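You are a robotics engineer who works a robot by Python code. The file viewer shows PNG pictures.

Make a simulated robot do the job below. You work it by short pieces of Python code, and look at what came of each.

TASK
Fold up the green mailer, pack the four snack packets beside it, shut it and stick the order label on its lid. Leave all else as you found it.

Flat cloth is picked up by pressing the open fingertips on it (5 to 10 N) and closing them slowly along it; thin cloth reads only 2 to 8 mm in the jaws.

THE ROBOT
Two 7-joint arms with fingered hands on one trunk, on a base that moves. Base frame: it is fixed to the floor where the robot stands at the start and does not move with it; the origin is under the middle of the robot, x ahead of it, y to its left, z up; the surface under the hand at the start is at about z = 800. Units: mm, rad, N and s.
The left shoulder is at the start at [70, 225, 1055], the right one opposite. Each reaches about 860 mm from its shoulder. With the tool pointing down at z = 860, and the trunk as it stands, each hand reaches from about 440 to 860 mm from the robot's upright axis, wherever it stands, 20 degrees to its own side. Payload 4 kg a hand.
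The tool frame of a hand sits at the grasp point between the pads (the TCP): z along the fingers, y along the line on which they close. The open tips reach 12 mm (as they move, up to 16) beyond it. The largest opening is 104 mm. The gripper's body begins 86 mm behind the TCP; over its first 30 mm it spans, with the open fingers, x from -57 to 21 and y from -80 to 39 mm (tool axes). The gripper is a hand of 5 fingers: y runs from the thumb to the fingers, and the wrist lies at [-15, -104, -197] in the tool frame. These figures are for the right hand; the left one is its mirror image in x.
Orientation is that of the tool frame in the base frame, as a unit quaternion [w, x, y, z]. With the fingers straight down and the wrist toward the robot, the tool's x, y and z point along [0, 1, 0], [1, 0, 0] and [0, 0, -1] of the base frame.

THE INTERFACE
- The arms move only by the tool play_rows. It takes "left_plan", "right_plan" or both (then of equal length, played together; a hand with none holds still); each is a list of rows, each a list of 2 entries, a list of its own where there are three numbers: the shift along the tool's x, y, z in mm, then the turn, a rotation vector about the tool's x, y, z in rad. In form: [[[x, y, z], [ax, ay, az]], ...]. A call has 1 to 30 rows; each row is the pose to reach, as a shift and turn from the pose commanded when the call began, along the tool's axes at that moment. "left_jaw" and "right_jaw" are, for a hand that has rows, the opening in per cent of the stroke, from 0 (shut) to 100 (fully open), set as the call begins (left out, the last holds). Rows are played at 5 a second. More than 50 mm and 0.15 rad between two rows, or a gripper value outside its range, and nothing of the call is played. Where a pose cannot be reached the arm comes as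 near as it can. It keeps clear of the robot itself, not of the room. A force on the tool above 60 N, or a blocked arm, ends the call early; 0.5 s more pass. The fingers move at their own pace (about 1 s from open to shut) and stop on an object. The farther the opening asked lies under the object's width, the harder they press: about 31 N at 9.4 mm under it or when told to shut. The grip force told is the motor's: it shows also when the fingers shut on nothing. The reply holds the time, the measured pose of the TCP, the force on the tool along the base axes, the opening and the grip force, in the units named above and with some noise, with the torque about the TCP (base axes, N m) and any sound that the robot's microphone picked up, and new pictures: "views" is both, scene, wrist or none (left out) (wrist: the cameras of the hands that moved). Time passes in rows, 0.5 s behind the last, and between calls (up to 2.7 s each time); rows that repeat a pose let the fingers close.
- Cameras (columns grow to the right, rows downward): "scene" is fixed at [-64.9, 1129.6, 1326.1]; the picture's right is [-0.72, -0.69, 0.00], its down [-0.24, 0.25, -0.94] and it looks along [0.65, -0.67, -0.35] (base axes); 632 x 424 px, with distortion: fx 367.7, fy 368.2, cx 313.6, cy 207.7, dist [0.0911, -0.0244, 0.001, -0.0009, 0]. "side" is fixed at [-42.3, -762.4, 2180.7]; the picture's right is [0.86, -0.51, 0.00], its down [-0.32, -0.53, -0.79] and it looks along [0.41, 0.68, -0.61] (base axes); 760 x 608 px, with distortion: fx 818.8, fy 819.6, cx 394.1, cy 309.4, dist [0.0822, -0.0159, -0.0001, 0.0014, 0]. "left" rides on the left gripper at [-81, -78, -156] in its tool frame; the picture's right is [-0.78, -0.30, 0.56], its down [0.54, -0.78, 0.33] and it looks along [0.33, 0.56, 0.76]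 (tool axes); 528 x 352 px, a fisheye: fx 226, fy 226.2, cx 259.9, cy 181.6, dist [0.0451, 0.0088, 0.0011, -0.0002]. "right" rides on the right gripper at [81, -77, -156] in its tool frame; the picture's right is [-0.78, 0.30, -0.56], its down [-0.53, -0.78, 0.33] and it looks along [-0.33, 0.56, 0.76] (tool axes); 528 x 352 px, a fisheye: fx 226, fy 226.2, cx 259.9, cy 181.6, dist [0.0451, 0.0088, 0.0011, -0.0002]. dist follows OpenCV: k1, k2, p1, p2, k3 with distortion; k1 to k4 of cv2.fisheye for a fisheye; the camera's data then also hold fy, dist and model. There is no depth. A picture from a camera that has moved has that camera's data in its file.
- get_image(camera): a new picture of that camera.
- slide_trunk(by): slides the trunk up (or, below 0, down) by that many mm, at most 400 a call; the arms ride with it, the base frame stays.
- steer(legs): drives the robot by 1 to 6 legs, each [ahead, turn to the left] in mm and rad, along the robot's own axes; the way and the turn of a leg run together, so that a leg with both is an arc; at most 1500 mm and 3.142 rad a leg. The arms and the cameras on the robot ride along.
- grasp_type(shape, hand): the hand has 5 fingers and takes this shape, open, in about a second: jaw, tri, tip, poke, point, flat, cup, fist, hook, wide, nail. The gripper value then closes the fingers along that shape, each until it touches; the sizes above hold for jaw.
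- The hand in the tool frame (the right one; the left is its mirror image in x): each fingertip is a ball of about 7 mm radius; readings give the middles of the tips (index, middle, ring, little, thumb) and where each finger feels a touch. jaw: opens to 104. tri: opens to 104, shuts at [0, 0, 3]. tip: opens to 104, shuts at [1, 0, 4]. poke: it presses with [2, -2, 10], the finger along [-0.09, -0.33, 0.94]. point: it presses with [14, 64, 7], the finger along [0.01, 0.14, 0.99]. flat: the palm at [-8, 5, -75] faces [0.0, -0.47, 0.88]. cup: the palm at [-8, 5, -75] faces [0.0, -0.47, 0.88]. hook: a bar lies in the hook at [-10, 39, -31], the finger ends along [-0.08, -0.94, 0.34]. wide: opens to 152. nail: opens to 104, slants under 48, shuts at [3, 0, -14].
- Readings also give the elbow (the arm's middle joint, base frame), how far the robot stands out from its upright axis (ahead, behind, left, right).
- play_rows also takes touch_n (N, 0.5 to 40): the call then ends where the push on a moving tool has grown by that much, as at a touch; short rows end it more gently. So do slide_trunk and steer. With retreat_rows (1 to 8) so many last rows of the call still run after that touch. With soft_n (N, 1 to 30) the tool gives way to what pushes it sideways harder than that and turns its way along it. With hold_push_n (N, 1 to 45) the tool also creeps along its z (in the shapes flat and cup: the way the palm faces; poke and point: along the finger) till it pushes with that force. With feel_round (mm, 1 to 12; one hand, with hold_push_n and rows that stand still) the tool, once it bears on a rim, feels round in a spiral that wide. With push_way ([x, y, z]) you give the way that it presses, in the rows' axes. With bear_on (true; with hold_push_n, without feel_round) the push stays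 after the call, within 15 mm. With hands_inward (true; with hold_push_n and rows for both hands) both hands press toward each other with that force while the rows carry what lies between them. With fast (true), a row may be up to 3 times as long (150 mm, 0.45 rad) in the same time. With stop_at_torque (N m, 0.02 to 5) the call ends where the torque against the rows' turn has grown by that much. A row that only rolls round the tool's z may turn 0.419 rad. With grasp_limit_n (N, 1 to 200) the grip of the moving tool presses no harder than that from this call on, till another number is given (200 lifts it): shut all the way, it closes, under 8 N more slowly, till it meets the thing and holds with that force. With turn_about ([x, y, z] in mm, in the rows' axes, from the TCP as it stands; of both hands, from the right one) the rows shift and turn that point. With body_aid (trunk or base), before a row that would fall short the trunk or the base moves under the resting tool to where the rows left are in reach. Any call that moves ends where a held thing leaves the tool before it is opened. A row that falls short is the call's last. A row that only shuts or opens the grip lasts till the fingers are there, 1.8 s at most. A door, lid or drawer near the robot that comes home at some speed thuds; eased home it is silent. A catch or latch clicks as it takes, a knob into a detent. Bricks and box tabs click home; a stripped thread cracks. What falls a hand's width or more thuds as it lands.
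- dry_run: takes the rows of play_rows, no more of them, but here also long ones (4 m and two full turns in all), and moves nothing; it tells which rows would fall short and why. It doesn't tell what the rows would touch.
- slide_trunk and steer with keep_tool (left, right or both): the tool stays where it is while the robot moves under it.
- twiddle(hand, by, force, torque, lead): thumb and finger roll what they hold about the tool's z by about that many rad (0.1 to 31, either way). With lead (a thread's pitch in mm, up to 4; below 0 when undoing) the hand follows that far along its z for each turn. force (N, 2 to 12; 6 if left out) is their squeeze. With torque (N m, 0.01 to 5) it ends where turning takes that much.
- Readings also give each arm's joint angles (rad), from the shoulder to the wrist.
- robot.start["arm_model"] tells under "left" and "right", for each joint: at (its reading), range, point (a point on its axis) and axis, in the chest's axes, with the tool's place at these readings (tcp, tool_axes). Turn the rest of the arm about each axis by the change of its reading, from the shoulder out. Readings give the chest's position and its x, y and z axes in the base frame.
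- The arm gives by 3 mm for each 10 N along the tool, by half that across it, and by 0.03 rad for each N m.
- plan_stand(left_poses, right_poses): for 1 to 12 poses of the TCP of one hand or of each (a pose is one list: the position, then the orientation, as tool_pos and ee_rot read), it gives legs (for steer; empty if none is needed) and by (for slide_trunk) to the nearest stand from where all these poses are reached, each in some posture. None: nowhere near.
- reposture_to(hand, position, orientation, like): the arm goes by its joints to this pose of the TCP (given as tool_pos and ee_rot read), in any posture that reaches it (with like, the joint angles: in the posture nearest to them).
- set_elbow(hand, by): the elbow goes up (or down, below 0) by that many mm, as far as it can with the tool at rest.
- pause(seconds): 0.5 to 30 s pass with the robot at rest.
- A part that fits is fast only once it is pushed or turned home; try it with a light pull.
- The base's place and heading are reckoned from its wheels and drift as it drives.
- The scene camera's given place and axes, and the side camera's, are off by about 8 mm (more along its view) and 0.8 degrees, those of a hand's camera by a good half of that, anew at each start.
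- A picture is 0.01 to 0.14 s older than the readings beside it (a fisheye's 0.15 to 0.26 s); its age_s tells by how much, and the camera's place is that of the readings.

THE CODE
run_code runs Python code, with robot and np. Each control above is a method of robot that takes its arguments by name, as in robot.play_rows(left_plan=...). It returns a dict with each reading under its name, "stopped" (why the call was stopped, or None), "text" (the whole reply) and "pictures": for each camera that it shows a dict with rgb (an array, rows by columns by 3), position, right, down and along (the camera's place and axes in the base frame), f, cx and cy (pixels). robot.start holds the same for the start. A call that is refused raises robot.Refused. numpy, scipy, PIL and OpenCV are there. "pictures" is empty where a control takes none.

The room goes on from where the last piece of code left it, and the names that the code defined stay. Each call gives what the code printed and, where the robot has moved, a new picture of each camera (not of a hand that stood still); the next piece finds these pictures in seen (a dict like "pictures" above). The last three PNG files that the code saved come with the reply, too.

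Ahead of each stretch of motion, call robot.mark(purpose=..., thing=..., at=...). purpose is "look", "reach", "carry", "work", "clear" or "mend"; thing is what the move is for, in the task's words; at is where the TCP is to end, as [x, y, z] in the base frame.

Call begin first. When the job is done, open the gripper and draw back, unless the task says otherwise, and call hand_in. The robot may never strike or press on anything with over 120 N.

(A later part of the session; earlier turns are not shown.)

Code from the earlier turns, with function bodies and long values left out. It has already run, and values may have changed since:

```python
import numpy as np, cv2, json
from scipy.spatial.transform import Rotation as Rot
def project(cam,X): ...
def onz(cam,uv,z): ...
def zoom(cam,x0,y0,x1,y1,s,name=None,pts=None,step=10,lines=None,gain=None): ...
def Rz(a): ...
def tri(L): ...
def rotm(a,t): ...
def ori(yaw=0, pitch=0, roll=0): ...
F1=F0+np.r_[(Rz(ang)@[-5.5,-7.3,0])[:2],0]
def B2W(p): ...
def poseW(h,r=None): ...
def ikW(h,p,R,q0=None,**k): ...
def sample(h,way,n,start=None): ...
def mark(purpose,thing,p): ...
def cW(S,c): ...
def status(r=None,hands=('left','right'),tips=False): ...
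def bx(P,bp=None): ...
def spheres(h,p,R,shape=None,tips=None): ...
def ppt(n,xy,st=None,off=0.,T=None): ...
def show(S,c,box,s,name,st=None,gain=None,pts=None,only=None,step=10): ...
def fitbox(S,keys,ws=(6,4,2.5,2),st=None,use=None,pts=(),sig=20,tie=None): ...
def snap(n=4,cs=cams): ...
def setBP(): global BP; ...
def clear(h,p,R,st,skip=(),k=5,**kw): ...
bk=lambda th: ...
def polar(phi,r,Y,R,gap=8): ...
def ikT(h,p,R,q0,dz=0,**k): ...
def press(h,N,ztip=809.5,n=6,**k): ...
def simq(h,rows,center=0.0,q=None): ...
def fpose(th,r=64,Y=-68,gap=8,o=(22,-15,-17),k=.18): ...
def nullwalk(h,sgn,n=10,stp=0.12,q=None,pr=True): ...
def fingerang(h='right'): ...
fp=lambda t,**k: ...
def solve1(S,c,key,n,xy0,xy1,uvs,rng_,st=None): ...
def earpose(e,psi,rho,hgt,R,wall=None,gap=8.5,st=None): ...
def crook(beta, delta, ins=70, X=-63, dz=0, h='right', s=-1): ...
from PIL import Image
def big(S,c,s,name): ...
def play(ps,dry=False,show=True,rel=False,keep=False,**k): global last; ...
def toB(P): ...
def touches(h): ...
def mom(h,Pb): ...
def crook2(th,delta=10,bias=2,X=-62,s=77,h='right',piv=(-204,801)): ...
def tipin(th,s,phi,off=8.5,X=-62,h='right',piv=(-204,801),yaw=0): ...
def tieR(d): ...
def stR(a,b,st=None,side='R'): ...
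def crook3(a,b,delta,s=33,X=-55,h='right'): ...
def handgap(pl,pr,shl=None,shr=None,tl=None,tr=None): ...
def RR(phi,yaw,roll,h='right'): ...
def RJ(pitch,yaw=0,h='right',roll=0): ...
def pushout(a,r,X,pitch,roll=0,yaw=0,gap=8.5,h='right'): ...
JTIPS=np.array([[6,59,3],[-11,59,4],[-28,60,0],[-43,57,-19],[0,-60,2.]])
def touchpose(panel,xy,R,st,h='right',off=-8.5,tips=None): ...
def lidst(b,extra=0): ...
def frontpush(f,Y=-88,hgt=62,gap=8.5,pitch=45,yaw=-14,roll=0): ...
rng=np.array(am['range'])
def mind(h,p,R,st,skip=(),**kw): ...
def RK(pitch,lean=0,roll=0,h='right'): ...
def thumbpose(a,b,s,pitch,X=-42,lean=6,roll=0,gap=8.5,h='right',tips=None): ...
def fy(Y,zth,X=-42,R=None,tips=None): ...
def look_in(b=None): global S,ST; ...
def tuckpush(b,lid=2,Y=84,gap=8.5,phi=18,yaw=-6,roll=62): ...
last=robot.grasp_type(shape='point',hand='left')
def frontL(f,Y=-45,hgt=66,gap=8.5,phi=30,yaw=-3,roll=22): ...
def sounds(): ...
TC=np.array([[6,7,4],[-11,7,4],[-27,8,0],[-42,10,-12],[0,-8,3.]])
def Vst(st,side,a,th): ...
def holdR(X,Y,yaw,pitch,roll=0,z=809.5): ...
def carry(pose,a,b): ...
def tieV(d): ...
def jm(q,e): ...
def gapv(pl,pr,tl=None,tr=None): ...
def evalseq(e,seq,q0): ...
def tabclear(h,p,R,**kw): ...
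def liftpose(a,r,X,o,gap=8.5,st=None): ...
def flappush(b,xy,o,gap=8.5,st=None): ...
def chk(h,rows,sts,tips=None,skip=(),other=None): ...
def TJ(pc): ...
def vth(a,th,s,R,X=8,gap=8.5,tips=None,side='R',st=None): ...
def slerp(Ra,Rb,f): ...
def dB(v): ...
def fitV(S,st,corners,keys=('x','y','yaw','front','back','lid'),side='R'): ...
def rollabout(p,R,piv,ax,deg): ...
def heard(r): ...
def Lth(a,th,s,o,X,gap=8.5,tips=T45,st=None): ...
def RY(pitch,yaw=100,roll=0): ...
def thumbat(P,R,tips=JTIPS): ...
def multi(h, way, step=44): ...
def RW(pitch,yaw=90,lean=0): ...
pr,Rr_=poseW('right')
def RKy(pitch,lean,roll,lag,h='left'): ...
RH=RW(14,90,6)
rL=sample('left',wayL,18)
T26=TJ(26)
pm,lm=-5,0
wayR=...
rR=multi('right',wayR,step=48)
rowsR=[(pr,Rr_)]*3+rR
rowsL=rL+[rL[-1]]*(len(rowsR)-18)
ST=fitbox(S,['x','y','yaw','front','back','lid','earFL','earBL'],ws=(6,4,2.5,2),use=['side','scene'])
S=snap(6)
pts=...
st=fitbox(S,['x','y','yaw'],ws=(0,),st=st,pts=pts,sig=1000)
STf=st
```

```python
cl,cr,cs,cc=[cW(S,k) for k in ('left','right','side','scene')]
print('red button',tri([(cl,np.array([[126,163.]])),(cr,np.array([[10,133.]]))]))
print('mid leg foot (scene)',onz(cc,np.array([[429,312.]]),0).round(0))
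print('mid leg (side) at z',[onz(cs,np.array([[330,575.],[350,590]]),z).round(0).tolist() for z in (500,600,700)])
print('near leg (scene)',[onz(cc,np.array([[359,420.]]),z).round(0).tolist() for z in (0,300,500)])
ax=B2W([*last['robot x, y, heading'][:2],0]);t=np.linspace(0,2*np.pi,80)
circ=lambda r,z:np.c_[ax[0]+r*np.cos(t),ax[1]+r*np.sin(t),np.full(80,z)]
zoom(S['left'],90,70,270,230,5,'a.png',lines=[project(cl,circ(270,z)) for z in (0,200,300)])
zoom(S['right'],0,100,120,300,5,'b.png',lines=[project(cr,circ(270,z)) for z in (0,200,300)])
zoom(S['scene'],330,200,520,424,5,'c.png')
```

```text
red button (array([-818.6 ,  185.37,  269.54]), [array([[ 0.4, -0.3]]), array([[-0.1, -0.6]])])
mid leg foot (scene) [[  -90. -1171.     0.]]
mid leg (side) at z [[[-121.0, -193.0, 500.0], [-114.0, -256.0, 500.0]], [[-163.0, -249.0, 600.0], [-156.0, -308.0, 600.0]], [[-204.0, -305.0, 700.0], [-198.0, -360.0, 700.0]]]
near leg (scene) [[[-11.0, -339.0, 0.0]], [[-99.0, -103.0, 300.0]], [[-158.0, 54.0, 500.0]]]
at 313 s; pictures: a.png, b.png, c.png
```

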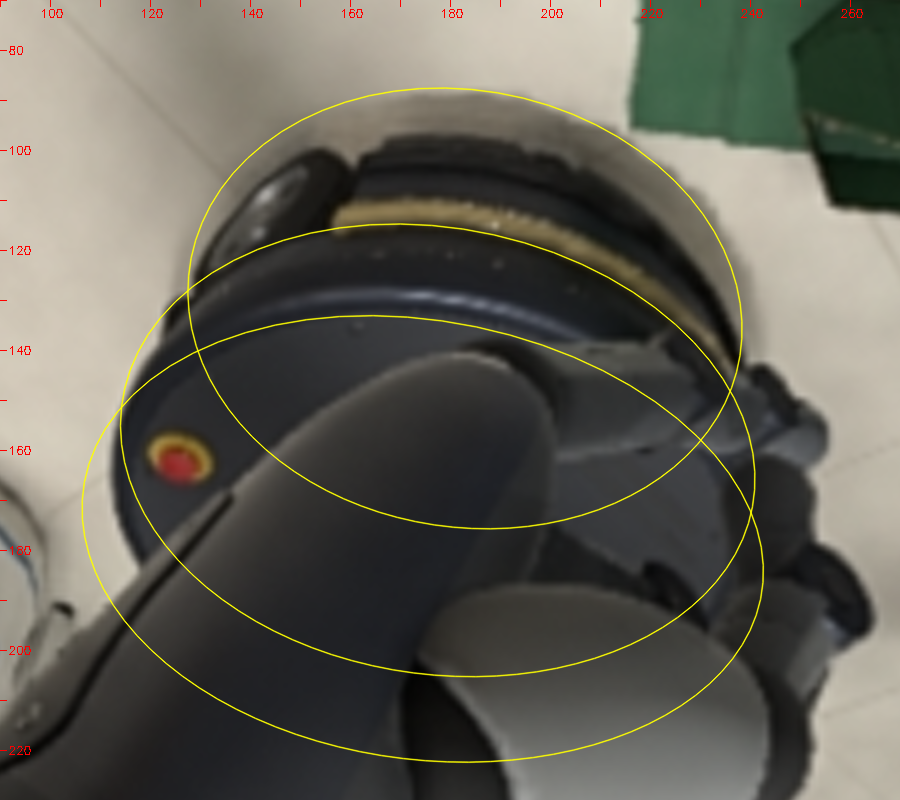

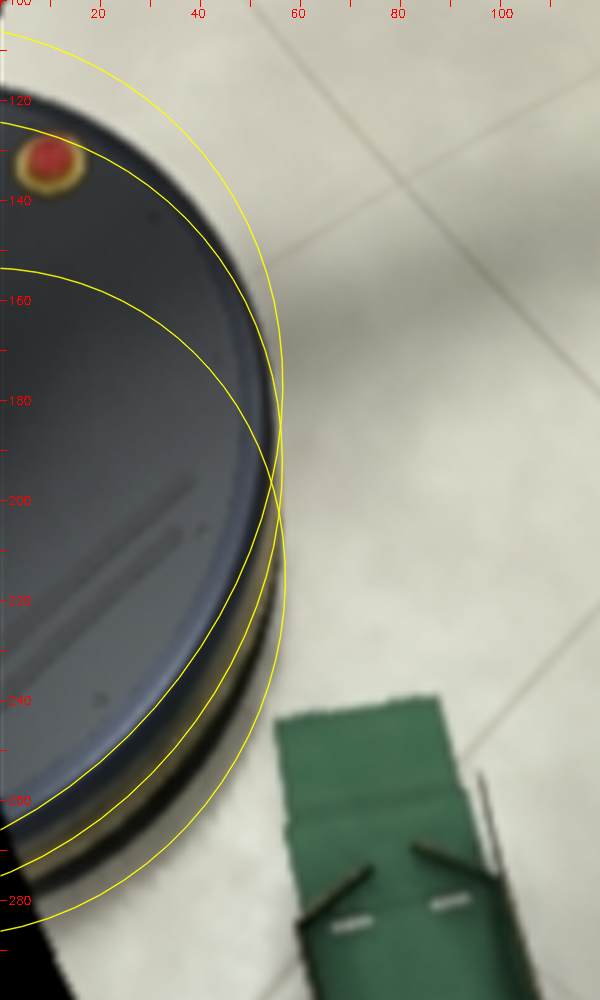

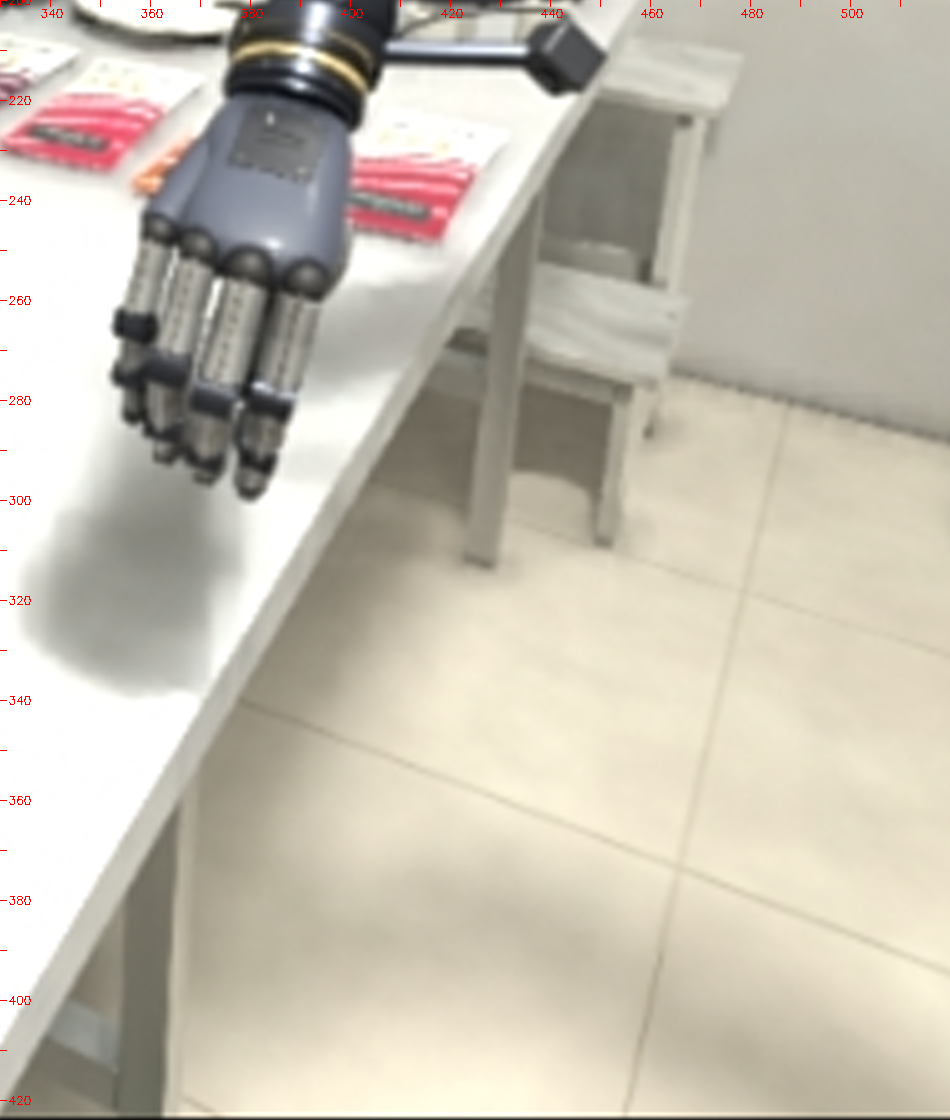

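```python
def Rlid(yaw,lean,tilt=0): return Rz(np.radians(yaw))@rotm([0,1,0],np.radians(tilt))@rotm([1,0,0],-np.radians(lean))@ori(0)
def ikT(h,p,R,q,dz=0,**k): return ikW(h,np.array(p,float)-[0,0,dz],R,q,**k)
pl,Rl=poseW('left');pr,Rr_=poseW('right')
print(rng.round(2).tolist())
ql=np.array(last['left_joint angles'])
for lean in (20,30):
    pre=(np.array([-335,90,790.]),Rlid(50,lean))
    rows=sample('left',[(np.array([-320,250,790.]),slerp(Rl,pre[1],.5)),pre],16)
    qs=simq('left',rows);print('lean',lean,[round(jm(q,e),2) for q,e,_ in qs],'tab',min(tabclear('left',p,R,tips=JTIPS)[0] for p,R in rows));q=qs[-1][0];print(q.round(2))
    way=[([-212,66,340],52),([-212,66,275],52),([-215,66,320],52),([-260,60,400],30),([-300,50,500],8),([-340,50,620],0),([-340,60,740],0)]
    for p,yw in way:
        q,e,m,pts=ikT('left',p,Rlid(yw,lean),q,-400,center=0);print('  ',p,'jm %.2f'%jm(q,e),q.round(2),'elbow',(pts[3]-[0,0,400]).round(0))
    for p in ([-200,60,1140],[-100,50,1110],[-98,47,1075]):
        q,e,m,pts=ikT('left',p,Rlid(0,lean),q,0,center=0);print('  up',p,'jm %.2f'%jm(q,e),q.round(2),'elbow',(pts[3]).round(0))
prk=(np.array([-370,-300,930.]),RH)
rr=sample('right',[prk],12);qs=simq('right',rr);print('right',[round(jm(q,e),2) for q,e,_ in qs],qs[-1][0].round(2),qs[-1][2][3].round(0))
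```

```text
[[-1.15, 2.97], [-0.4, 2.57], [-2.57, 2.57], [0.03, 2.51], [-2.86, 2.86], [-2.01, 2.01], [-3.0, 3.0]]
lean 20 [0.79, 0.88, 0.81, 0.69, 0.58, 0.48, 0.39, 0.31, 0.24, 0.19, 0.15, 0.12, 0.12, 0.05, -0.29, -0.24] tab 40
[ 1.07  0.5  -1.68  2.3   0.4  -2.01  2.62]
   [-212, 66, 340] jm 0.30 [ 1.1   0.39 -1.65  1.81  0.41 -1.7   2.48] elbow [-395.  336.  570.]
   [-212, 66, 275] jm 0.43 [ 1.01  0.36 -1.71  1.67  0.32 -1.58  2.52] elbow [-406.  325.  543.]
   [-215, 66, 320] jm 0.33 [ 1.07  0.39 -1.67  1.78  0.38 -1.67  2.49] elbow [-398.  333.  561.]
   [-260, 60, 400] jm 0.37 [ 1.22  0.56 -1.68  2.15  0.45 -1.59  2.26] elbow [-402.  387.  612.]
   [-300, 50, 500] jm 0.14 [ 1.43  0.71 -1.56  2.37  0.73 -1.44  1.94] elbow [-413.  427.  677.]
   [-340, 50, 620] jm 0.08 [ 1.69  0.75 -1.32  2.44  1.2  -1.49  1.8 ] elbow [-422.  437.  749.]
   [-340, 60, 740] jm 0.28 [ 1.93  0.72 -1.14  2.23  1.55 -1.6   1.65] elbow [-435.  432.  811.]
  up [-200, 60, 1140] jm 0.54 [ 1.82  0.62 -1.23  1.8   1.39 -1.47  1.3 ] elbow [-405.  404. 1189.]
  up [-100, 50, 1110] jm 0.68 [ 1.75  0.47 -1.29  1.44  1.32 -1.33  1.09] elbow [-377.  362. 1173.]
  up [-98, 47, 1075] jm 0.73 [ 1.69  0.49 -1.31  1.49  1.27 -1.28  1.12] elbow [-376.  366. 1155.]
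lean 30 [0.79, 0.86, 0.79, 0.67, 0.56, 0.45, 0.36, 0.28, 0.21, 0.15, 0.1, 0.08, 0.07, 0.09, 0.07, 0.03] tab 40
[ 0.72  0.57 -1.45  2.36 -0.03 -1.98  2.41]
   [-212, 66, 340] jm 0.34 [ 0.8   0.44 -1.38  1.89  0.06 -1.67  2.36] elbow [-451.  351.  501.]
   [-212, 66, 275] jm 0.48 [ 0.72  0.42 -1.44  1.73 -0.03 -1.52  2.43] elbow [-466.  343.  483.]
   [-215, 66, 320] jm 0.38 [ 0.77  0.44 -1.4   1.85  0.02 -1.63  2.38] elbow [-457.  350.  495.]
   [-260, 60, 400] jm 0.31 [ 0.88  0.65 -1.39  2.2   0.19 -1.52  2.13] elbow [-459.  410.  541.]
   [-300, 50, 500] jm 0.11 [ 1.09  0.8  -1.27  2.41  0.6  -1.37  1.83] elbow [-455.  449.  605.]
   [-340, 50, 620] jm 0.03 [ 1.37  0.8  -1.04  2.49  1.1  -1.48  1.75] elbow [-437.  453.  676.]
   [-340, 60, 740] jm 0.22 [ 1.65  0.74 -0.87  2.29  1.46 -1.62  1.69] elbow [-423.  439.  747.]
  up [-200, 60, 1140] jm 0.52 [ 1.59  0.64 -0.96  1.86  1.31 -1.48  1.32] elbow [-399.  410. 1129.]
  up [-100, 50, 1110] jm 0.67 [ 1.55  0.49 -1.03  1.5   1.23 -1.34  1.09] elbow [-375.  370. 1117.]
  up [-98, 47, 1075] jm 0.72 [ 1.49  0.51 -1.05  1.53  1.19 -1.29  1.11] elbow [-377.  374. 1098.]
right [0.81, 0.91, 0.82, 0.73, 0.65, 0.59, 0.54, 0.51, 0.5, 0.5, 0.46, 0.43] [ 1.16  1.58 -1.21  1.99  2.43 -1.27 -1.53] [-637. -557. 1113.]
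at 313 s; pictures: none, as the robot has not moved
```

```python
pre=(np.array([-315,110,795.]),Rlid(28,25))
rows=sample('left',[(np.array([-315,250,785.]),slerp(Rl,pre[1],.5)),pre],14)
prk=(np.array([-365,-320,930.]),RH);rr=sample('right',[(np.array([-300,-60,925.]),RH),prk],14)
qs=simq('left',rows);print([round(jm(q,e),2) for q,e,_ in qs],min(tabclear('left',p,R,tips=JTIPS)[0] for p,R in rows),min(gapv(a,b,tl=JTIPS) for a,b in zip(rows,rr)))
print(max(Rot.from_matrix(a[1].T@b[1]).magnitude() for a,b in zip(rows,rows[1:])),max(np.linalg.norm(a[0]-b[0]) for a,b in zip(rr,rr[1:])))
for h,ps,t in (('left',rows[-1],JTIPS),('right',rr[-1],T26)):
    n,P,r=spheres(h,*ps,tips=t);print(h,'max X',(P[:,0]+r).max().round(0))
mark('mend','green mailer on the floor',pre[0]-[0,0,400])
last=robot.grasp_type(shape='jaw',hand='left')
play({'left':rows,'right':rr},rel=True,show=2,left_jaw=60)
print(last['stands out'],B2W(last['left_elbow']).round(0),B2W(last['right_elbow']).round(0))
```

```text
[0.79, 0.87, 0.79, 0.67, 0.56, 0.46, 0.37, 0.3, 0.23, 0.18, 0.14, 0.12, 0.12, 0.12] 41 226.3634411138496
0.1371808456566112 36.038101402888536
left max X -253.0
right max X -294.0
t 317.6 stopped: None 
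  left jaw p [-317.3  107.3  793.8] ypr [ 27.7   0.1 -24.7] F [-0.2 -0.6  0.8] w 62.8 g 0.1 q [ 0.69  0.79 -1.28  2.4   0.14 -1.58  1.99]
    tips [[-280.1, 119.1, 792.4], [-351.4, 87.5, 791.5]]
  right jaw p [-364.5 -322.   928.7] ypr [101.5  13.9  -6.5] F [-0.3 -0.2 -0.5] w 28.7 g 0.0 q [ 1.11  1.59 -1.17  1.92  2.44 -1.32 -1.59]
    tips [[-374.6, -302.8, 929.1], [-361.0, -341.4, 921.0]]
[474.0, 270.0, 518.0, 617.0] [-517.  448.  924.] [-637. -558. 1115.]
at 318 s; pictures: scene, right, left, side
```

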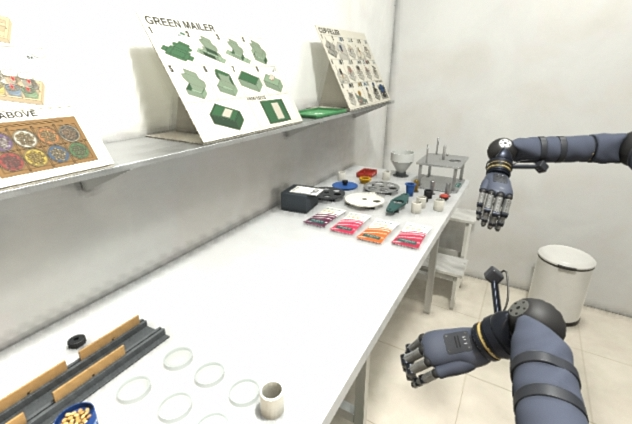

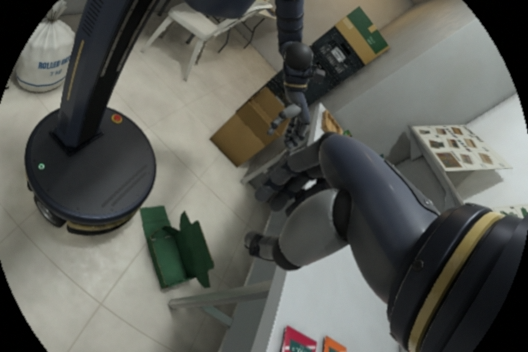

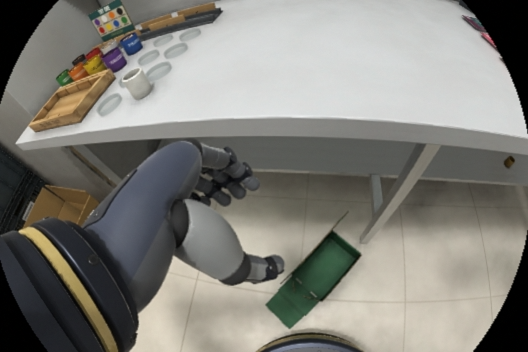

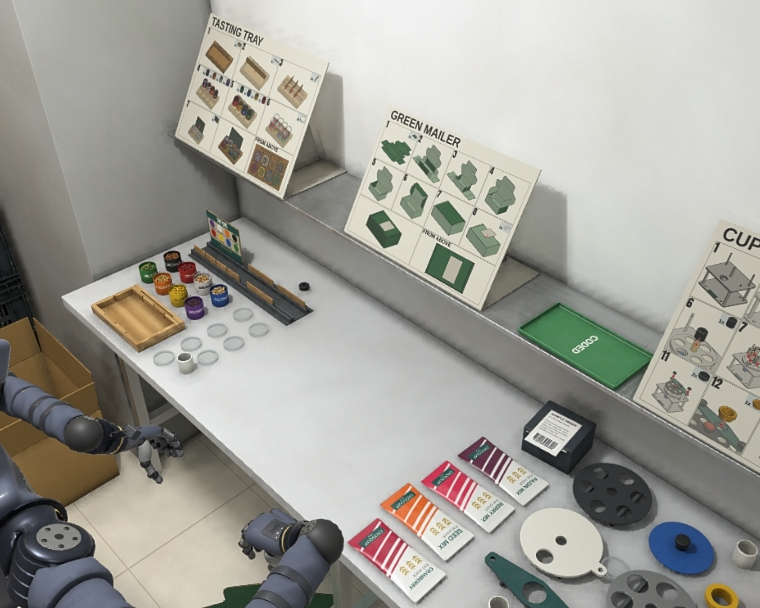

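```python
last=robot.slide_trunk(by=-400);status()
S=snap(6)
zoom(S['left'],230,90,470,352,4,'a.png');zoom(S['right'],90,120,290,330,5,'b.png')
```

```text
t 323.2 stopped: None 
  left jaw p [-317.1  108.1  394.3] ypr [ 27.7   0.1 -24.7] F [-0.3  0.2 -0.5] w 62.8 g 0.1 q [ 0.7   0.79 -1.28  2.4   0.15 -1.58  1.99]
  right jaw p [-364.1 -321.4  530.7] ypr [101.5  13.9  -6.6] F [-0.4  0.1 -0.2] w 28.7 g 0.1 q [ 1.3   1.58 -1.36  1.92  2.44 -1.32 -1.58]
at 323 s; pictures: scene, right, left, side, a.png, b.png
```

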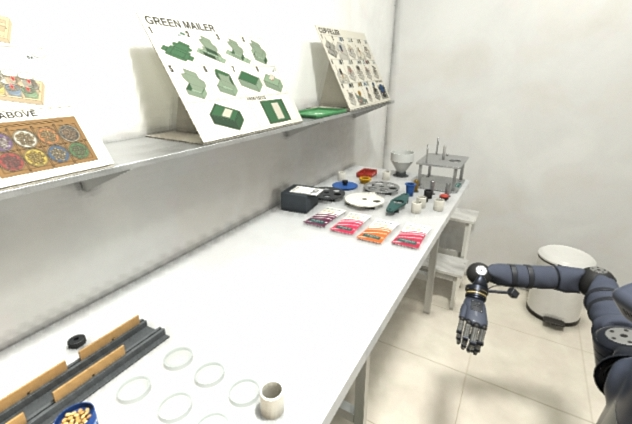

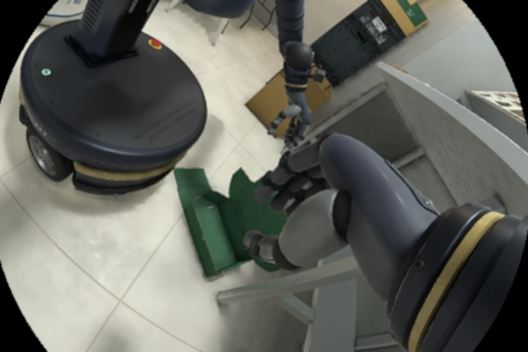

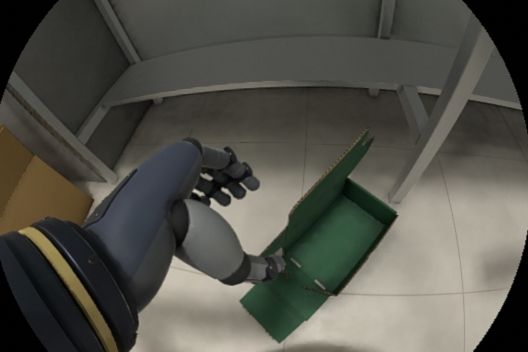

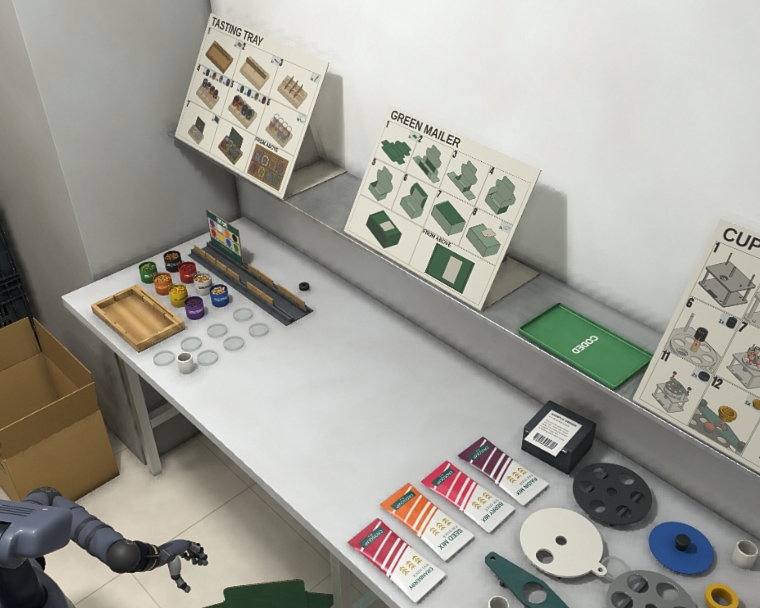

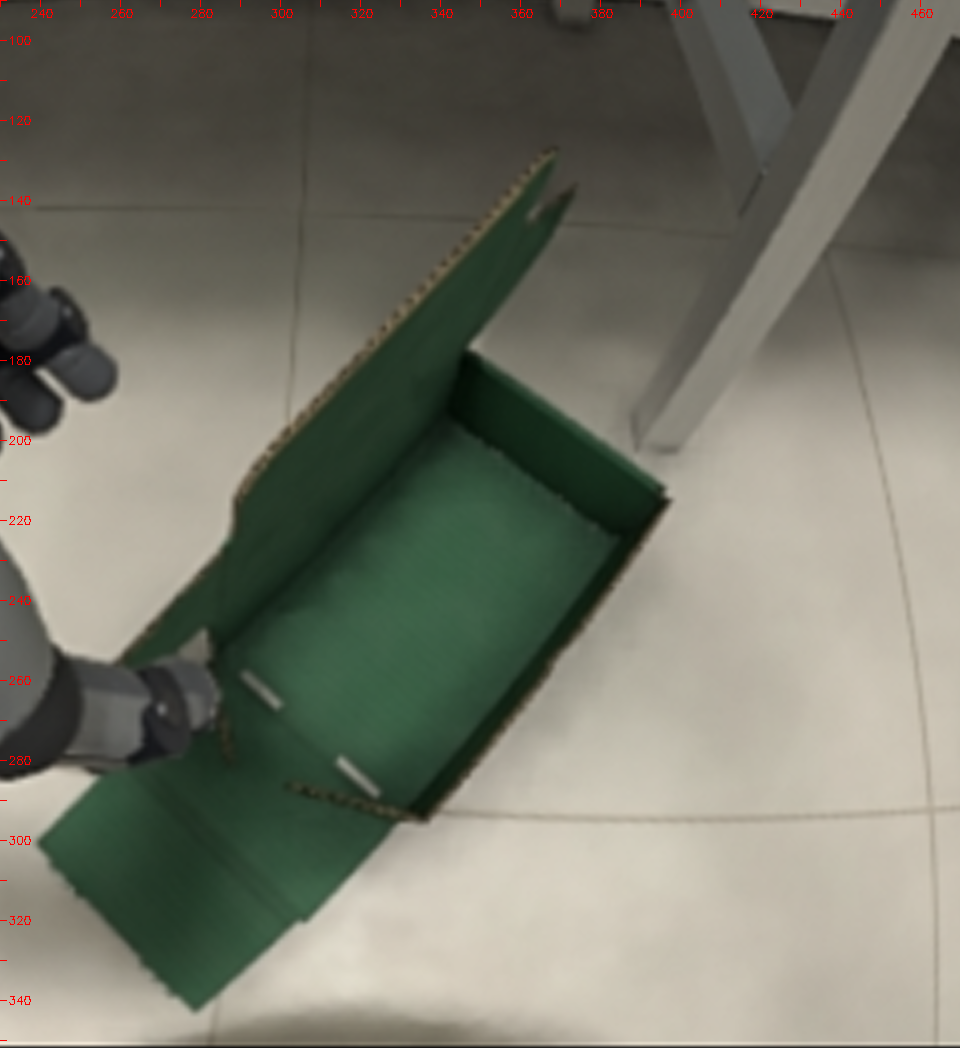

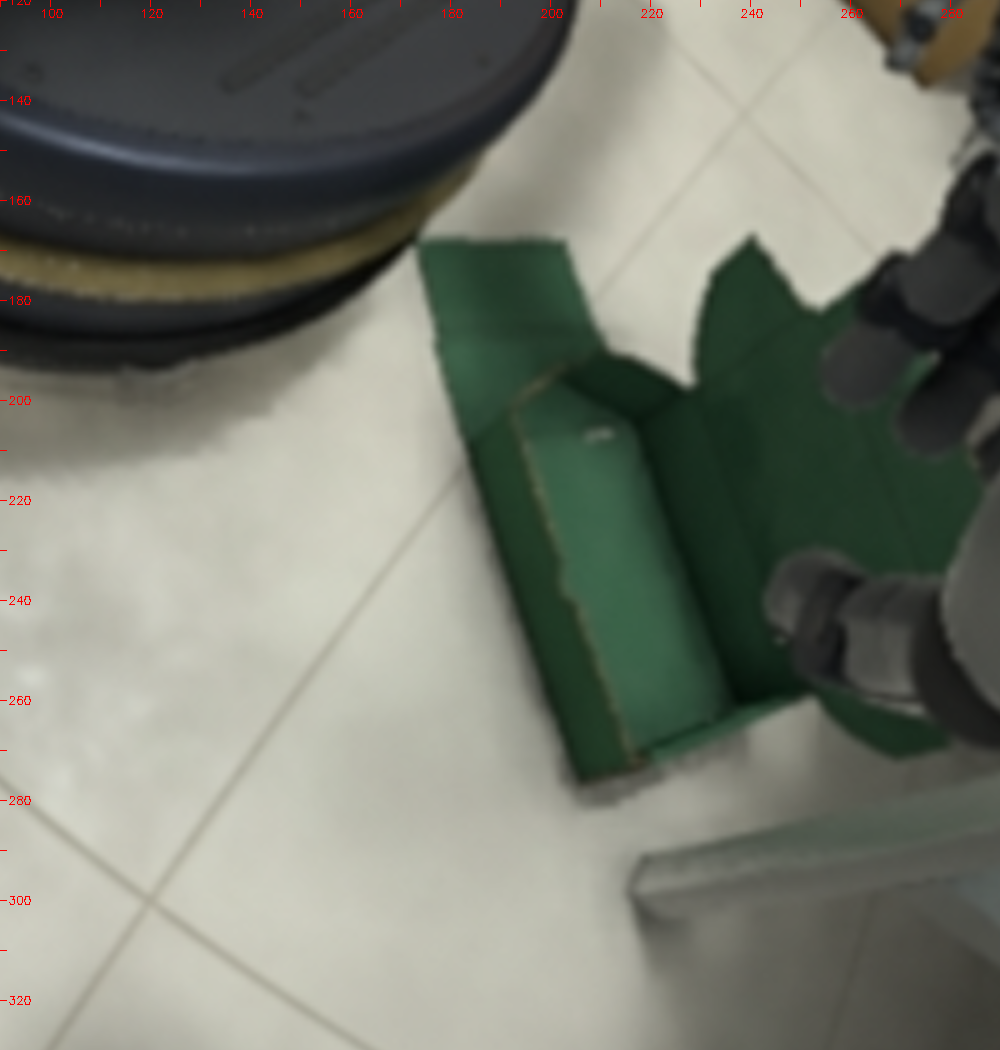

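```python
A=np.array
pts=[('left','inL',(-71.6,283.5),A([278.5,342.5])),('left','inL',(71.6,283.5),A([239,301.])),('left','front',(-155.7,-118.5),A([397.5,215])),('left','front',(-155.7,118.5),A([337,295.])),('left','outL',(-78.5,200),A([306,320.])),
('left','tuck',(372.5,-100),A([368.5,127])),('left','tuck',(372.5,100),A([289,214.])),('left','flapR',(275,-179.7),A([374,136.])),
('right','inL',(-71.6,283.5),A([173,168.])),('right','inL',(71.6,283.5),A([203,168.])),('right','flapL',(275,179.7),A([240,167.])),('right','front',(-155.7,-118.5),A([217,273.])),('right','base',(-77.5,-120.5),A([206,277.5])),('right','flapR',(225,-179.7),A([270,272.]))]
STf=fitbox(S,['x','y','yaw','front','back','lid','z'],ws=(0,),st=STf,pts=pts,sig=100)
for c,n,xy,uv in pts: print(c,n,(project(cW(S,c),ppt(n,xy,STf))-uv).round(1),end='; ')
show(S,'left',(230,90,470,352),4,'a.png',st=STf);show(S,'right',(150,140,310,330),5,'b.png',st=STf)
print('\nleg',tri([(cW(S,'left'),A([[389.5,202.5]])),(cW(S,'right'),A([[219,291.]]))])[0].round(0),onz(cW(S,'left'),A([[389.5,202.5],[399.5,202.5]]),0).round(0))
print('grip point',ppt('tuck',(352,45),STf).round(1),'top',ppt('tuck',(378.5,45),STf).round(1))
```

```text
{'x': -207.7, 'y': -5.9, 'yaw': 53.9, 'front': 82.4, 'back': 92.9, 'lid': 5.2, 'z': -2.4} med res 0.33
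  edges {}
left inL [-0.2  0.8]; left inL [-1.5 -0.3]; left front [-0.6 -0.3]; left front [-0.6  0.7]; left outL [-0.4  0.2]; left tuck [-0.2  0.5]; left tuck [ 2.9 -3.4]; left flapR [-1.4  0.3]; right inL [-1.2 -0.5]; right inL [-0.6 -0.5]; right flapL [-1.6 -0.6]; right front [-1.   0.1]; right base [-0.4 -1. ]; right flapR [-0.5 -0.5]; 
leg [ -95. -158.    6.] [[ -94. -159.    0.]
 [ -92. -190.    0.]]
grip point [-217.    57.7  270. ] top [-219.2   54.7  296.3]
at 323 s; pictures: a.png, b.png
```

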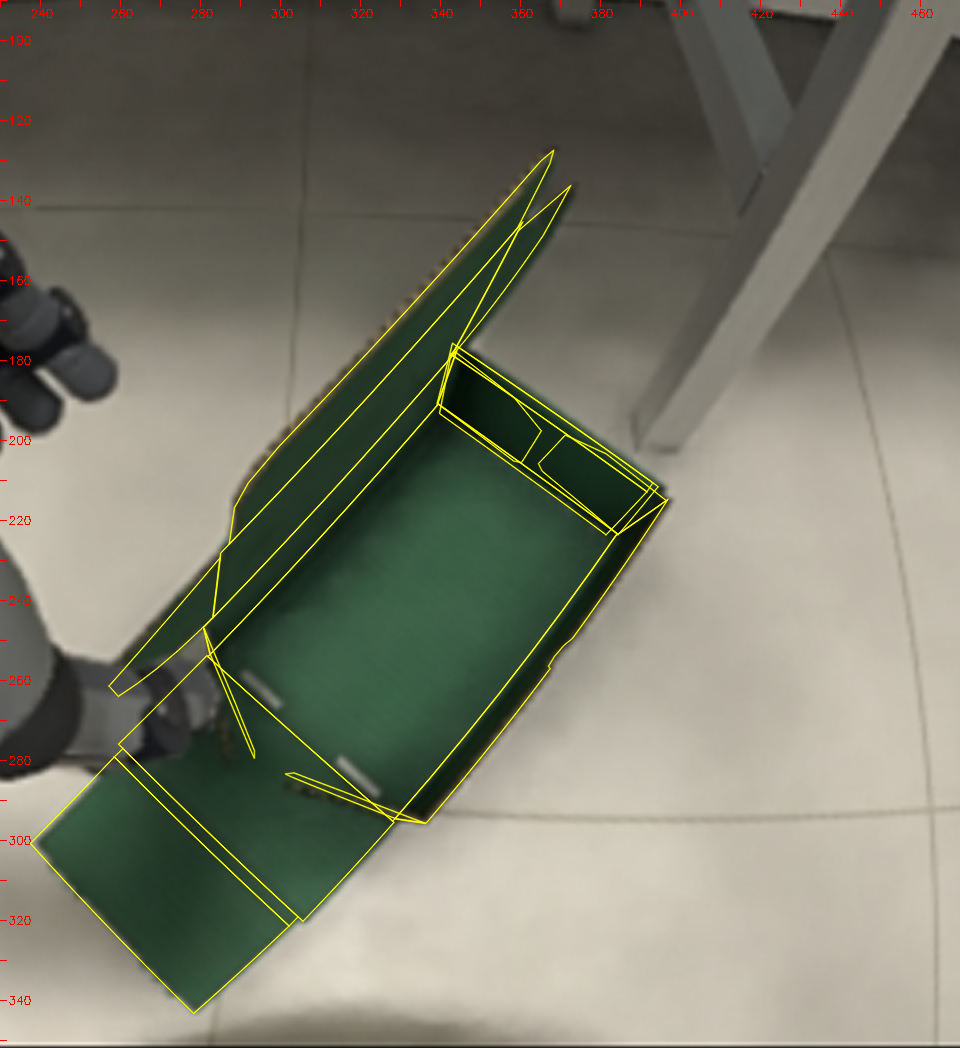

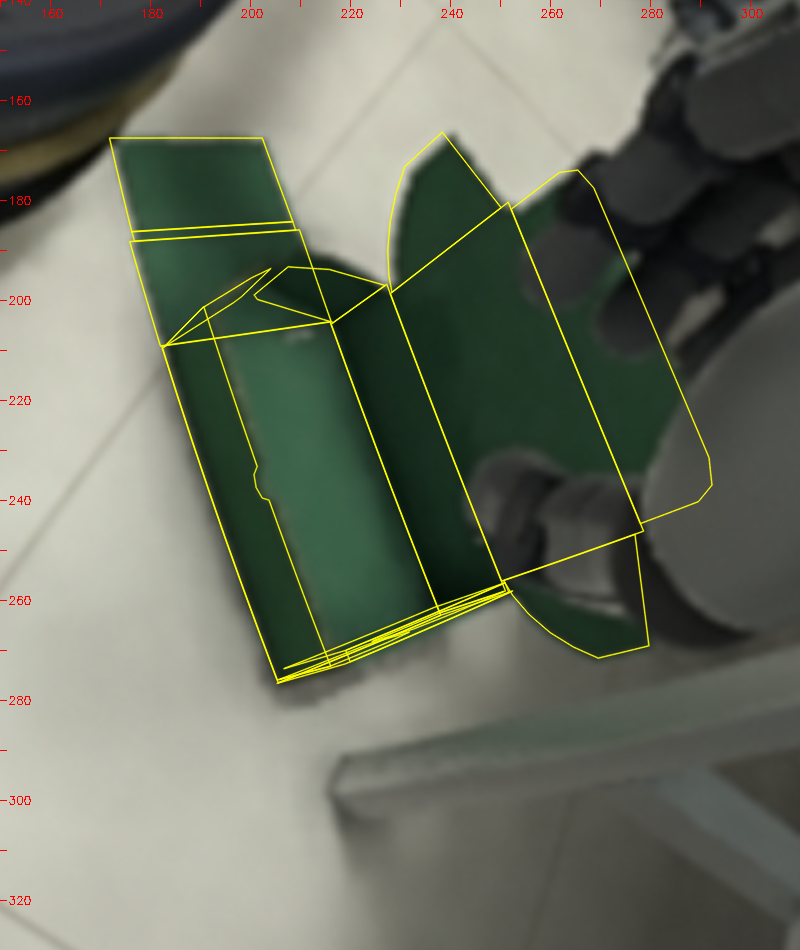

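```python
Rg=Rlid(STf['yaw'],25,-8);pg=ppt('tuck',(350,45),STf)+[0,0,2]
way=[(pg-Rg[:,2]*75,slerp(poseW('left')[1],Rg,.9)),(pg-Rg[:,2]*35,Rg),(pg,Rg)]
rows=sample('left',way,8);T60=TJ(60)
qs=simq('left',rows)
for (p,R),(q,e,_) in zip(rows,qs): print(p.round(0),'jm %.2f'%jm(q,e),clear('left',p,R,STf,tips=T60,k=2))
print('shut',clear('left',pg,Rg,STf,tips=TC,k=6))
mark('mend','green mailer on the floor',pg)
play({'left':rows},rel=True)
S=snap(3,('left','right'));show(S,'left',(150,60,470,352),3,'a.png',st=STf)
```

```text
[-311.  104.  394.] jm 0.14 tip0/tuck 99 tip1/tuck 99
[-299.   96.  390.] jm 0.20 tip1/tuck 93 tip0/tuck 93
[-285.   87.  380.] jm 0.19 tip1/tuck 81 tip0/tuck 82
[-267.   78.  362.] jm 0.15 tip1/tuck 62 tip2/tuck 66
[-247.   69.  336.] jm 0.16 tip1/tuck 42 tip2/tuck 43
[-233.   64.  305.] jm 0.22 tip1/tuck 31 tip2/tuck 32
[-223.   60.  282.] jm 0.29 tip1/tuck 31 tip0/tuck 31
[-217.   58.  270.] jm 0.33 tip1/tuck 31 f2/tuck 31
shut tip1/tuck -0 tip0/tuck -0 thtip/tuck -0 tip2/tuck 0 tip3/tuck 2 f1/tuck 3
t 325.2 stopped: None 
  left jaw p [-214.7   57.   269.5] ypr [ 53.7   8.  -25.2] F [ 0.3 -1.3  0.3] w 62.8 g 0.1 q [ 0.64  0.29 -1.38  1.64 -0.19 -1.67  2.3 ]
    tips [[-186.6, 83.8, 273.6], [-236.2, 24.8, 261.7]]
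at 325 s; pictures: scene, left, side, a.png
```

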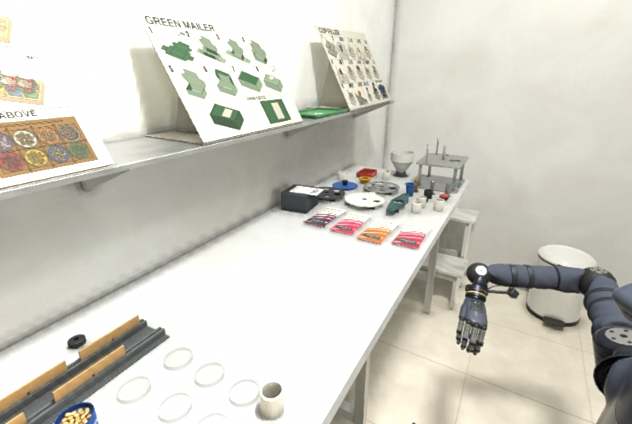

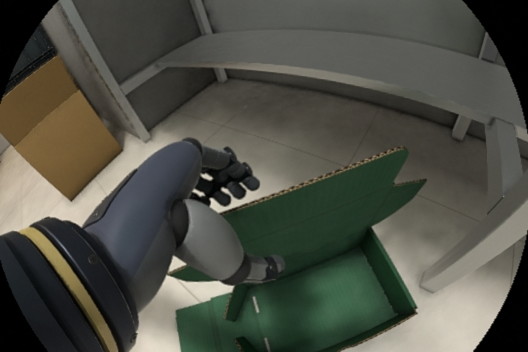

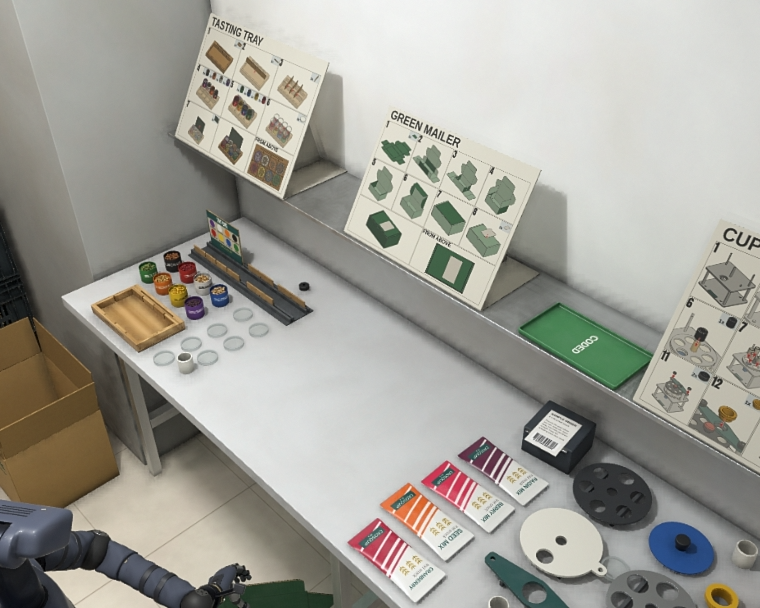

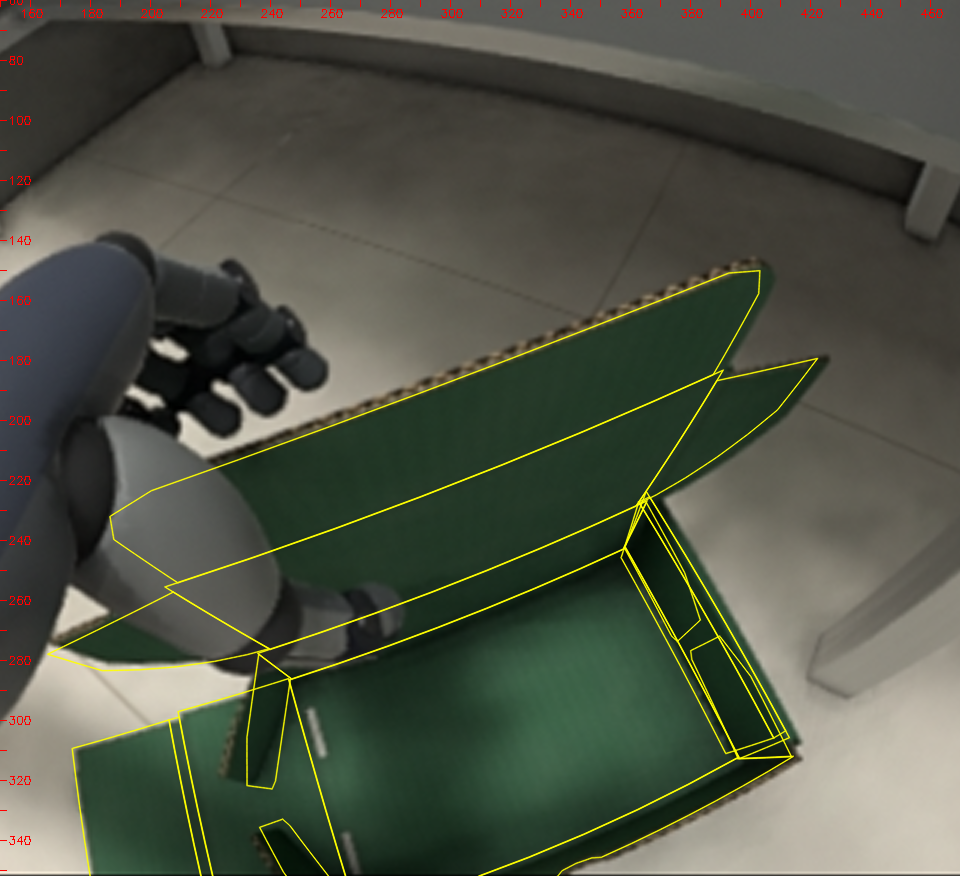

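```python
p,R=poseW('left')
play({'left':[(p,R)]*3},rel=True,left_jaw=0,grasp_limit_n=200)
print(last['left_touch'])
if last['left_width']<8:
    p,R=poseW('left')
    play({'left':[(p+[0,0,8],R),(p+[0,0,24],R),(p+[-2,0,46],R),(p+[-4,0,60],R)]},rel=True);print(last['left_touch'],heard(last))
    S=snap(4,('left','right'));st={**STf,'z':STf['z']+60,'x':STf['x']-4}
    show(S,'left',(150,60,470,352),3,'a.png',st=st);show(S,'right',(150,130,330,330),5,'b.png',st=st)
```

```text
t 328.3 stopped: None {'left_mean force': [-0.13, 0.26, 0.19], 'left_touch': [[-7.4, 0.5, 3.9], [7.9, -0.5, 2.1], [25.6, -2.2, -0.3], [41.4, -4.3, -12.5], [-1.0, -2.6, 3.4]], 'right_mean force': [0.02, -0.07, -0.01]}
  left jaw p [-214.5   57.2  269.6] ypr [ 53.6   8.1 -25.2] F [0.  0.9 0.3] w 0.0 g 31.2 q [ 0.64  0.29 -1.38  1.64 -0.19 -1.67  2.3 ]
    tips [[-204.6, 57.0, 268.1], [-216.2, 50.5, 267.5]]
[[-7.4, 0.5, 3.9], [7.9, -0.5, 2.1], [25.6, -2.2, -0.3], [41.4, -4.3, -12.5], [-1.0, -2.6, 3.4]]
t 329.6 stopped: None {'left_touch': [[-7.2, 1.2, 3.7], [8.6, -1.4, 3.3], [26.5, -2.9, -0.8], [42.6, -4.0, -13.7], [-1.0, -2.8, 3.7]]}
  left jaw p [-220.2   60.1  331.3] ypr [ 53.7   8.  -25.1] F [ 0.1 -0.4 -0.7] w 0.0 g 31.0 q [ 0.7   0.32 -1.33  1.82 -0.14 -1.82  2.22]
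    tips [[-210.3, 60.0, 329.8], [-221.9, 53.4, 328.1]]
[[-7.2, 1.2, 3.7], [8.6, -1.4, 3.3], [26.5, -2.9, -0.8], [42.6, -4.0, -13.7], [-1.0, -2.8, 3.7]] []
at 330 s; pictures: scene, left, side, a.png, b.png
```

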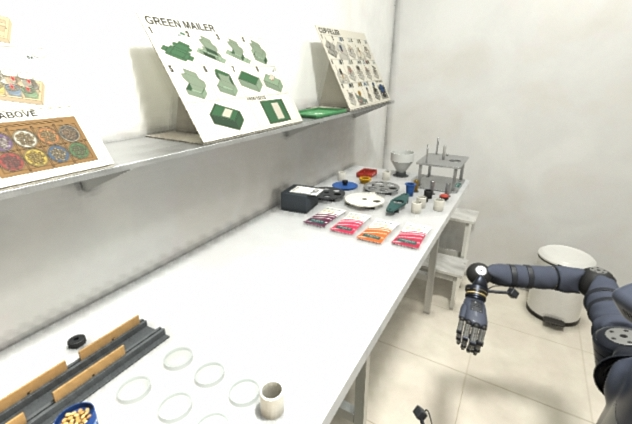

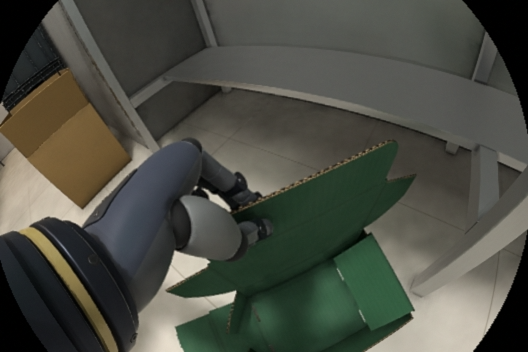

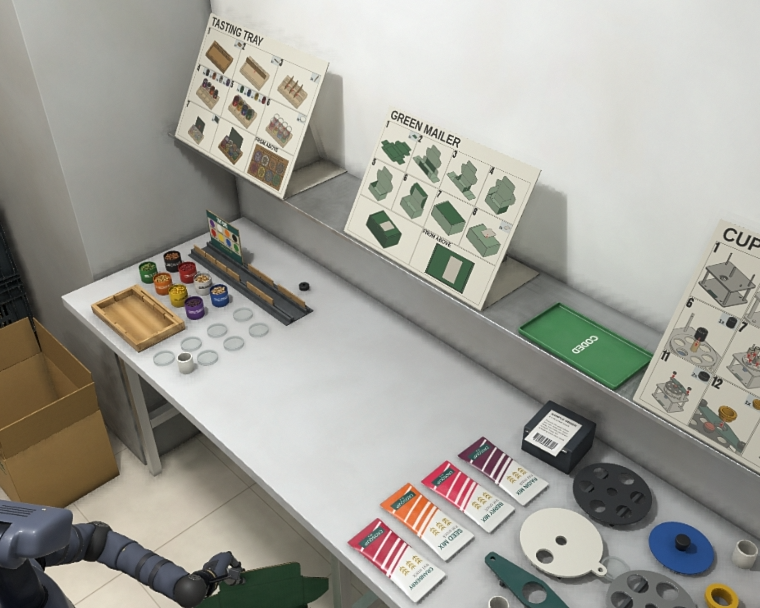

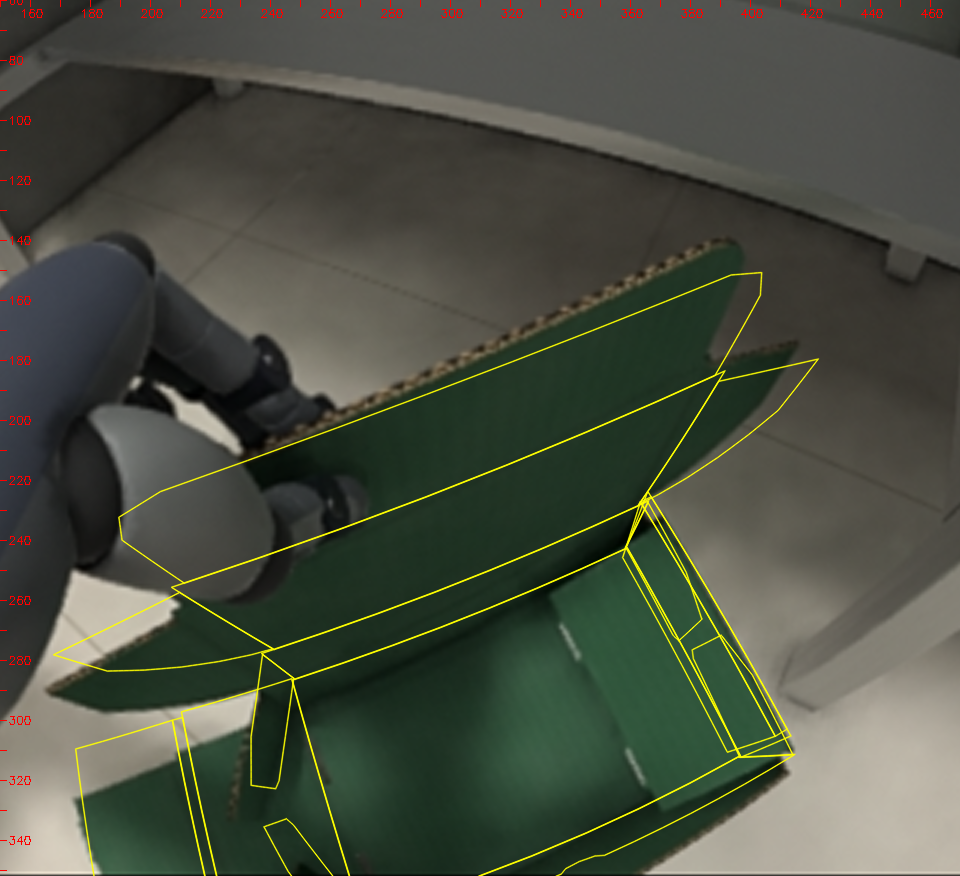

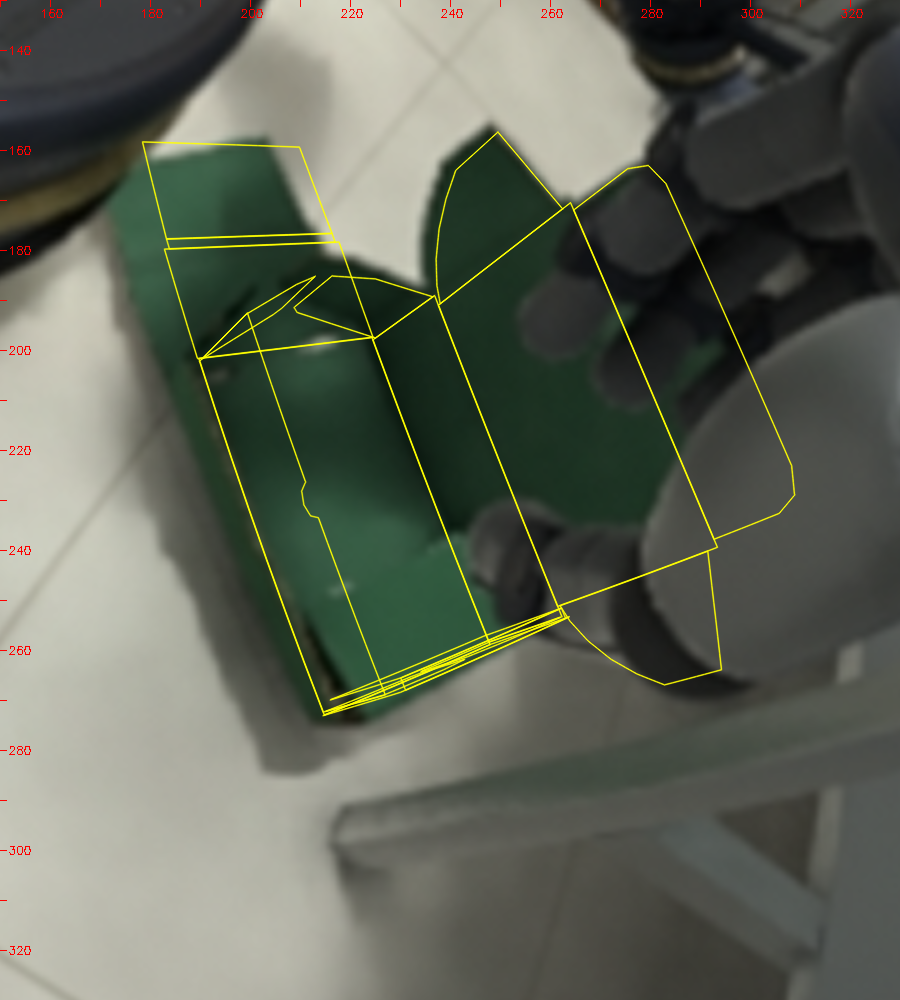

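```python
S=snap(8,('left','right','side'))
zoom(S['left'],160,200,440,352,4.5,'a.png',gain=.6);zoom(S['right'],160,140,320,300,7,'b.png',gain=.6)
```

```text
at 330 s; pictures: a.png, b.png
```

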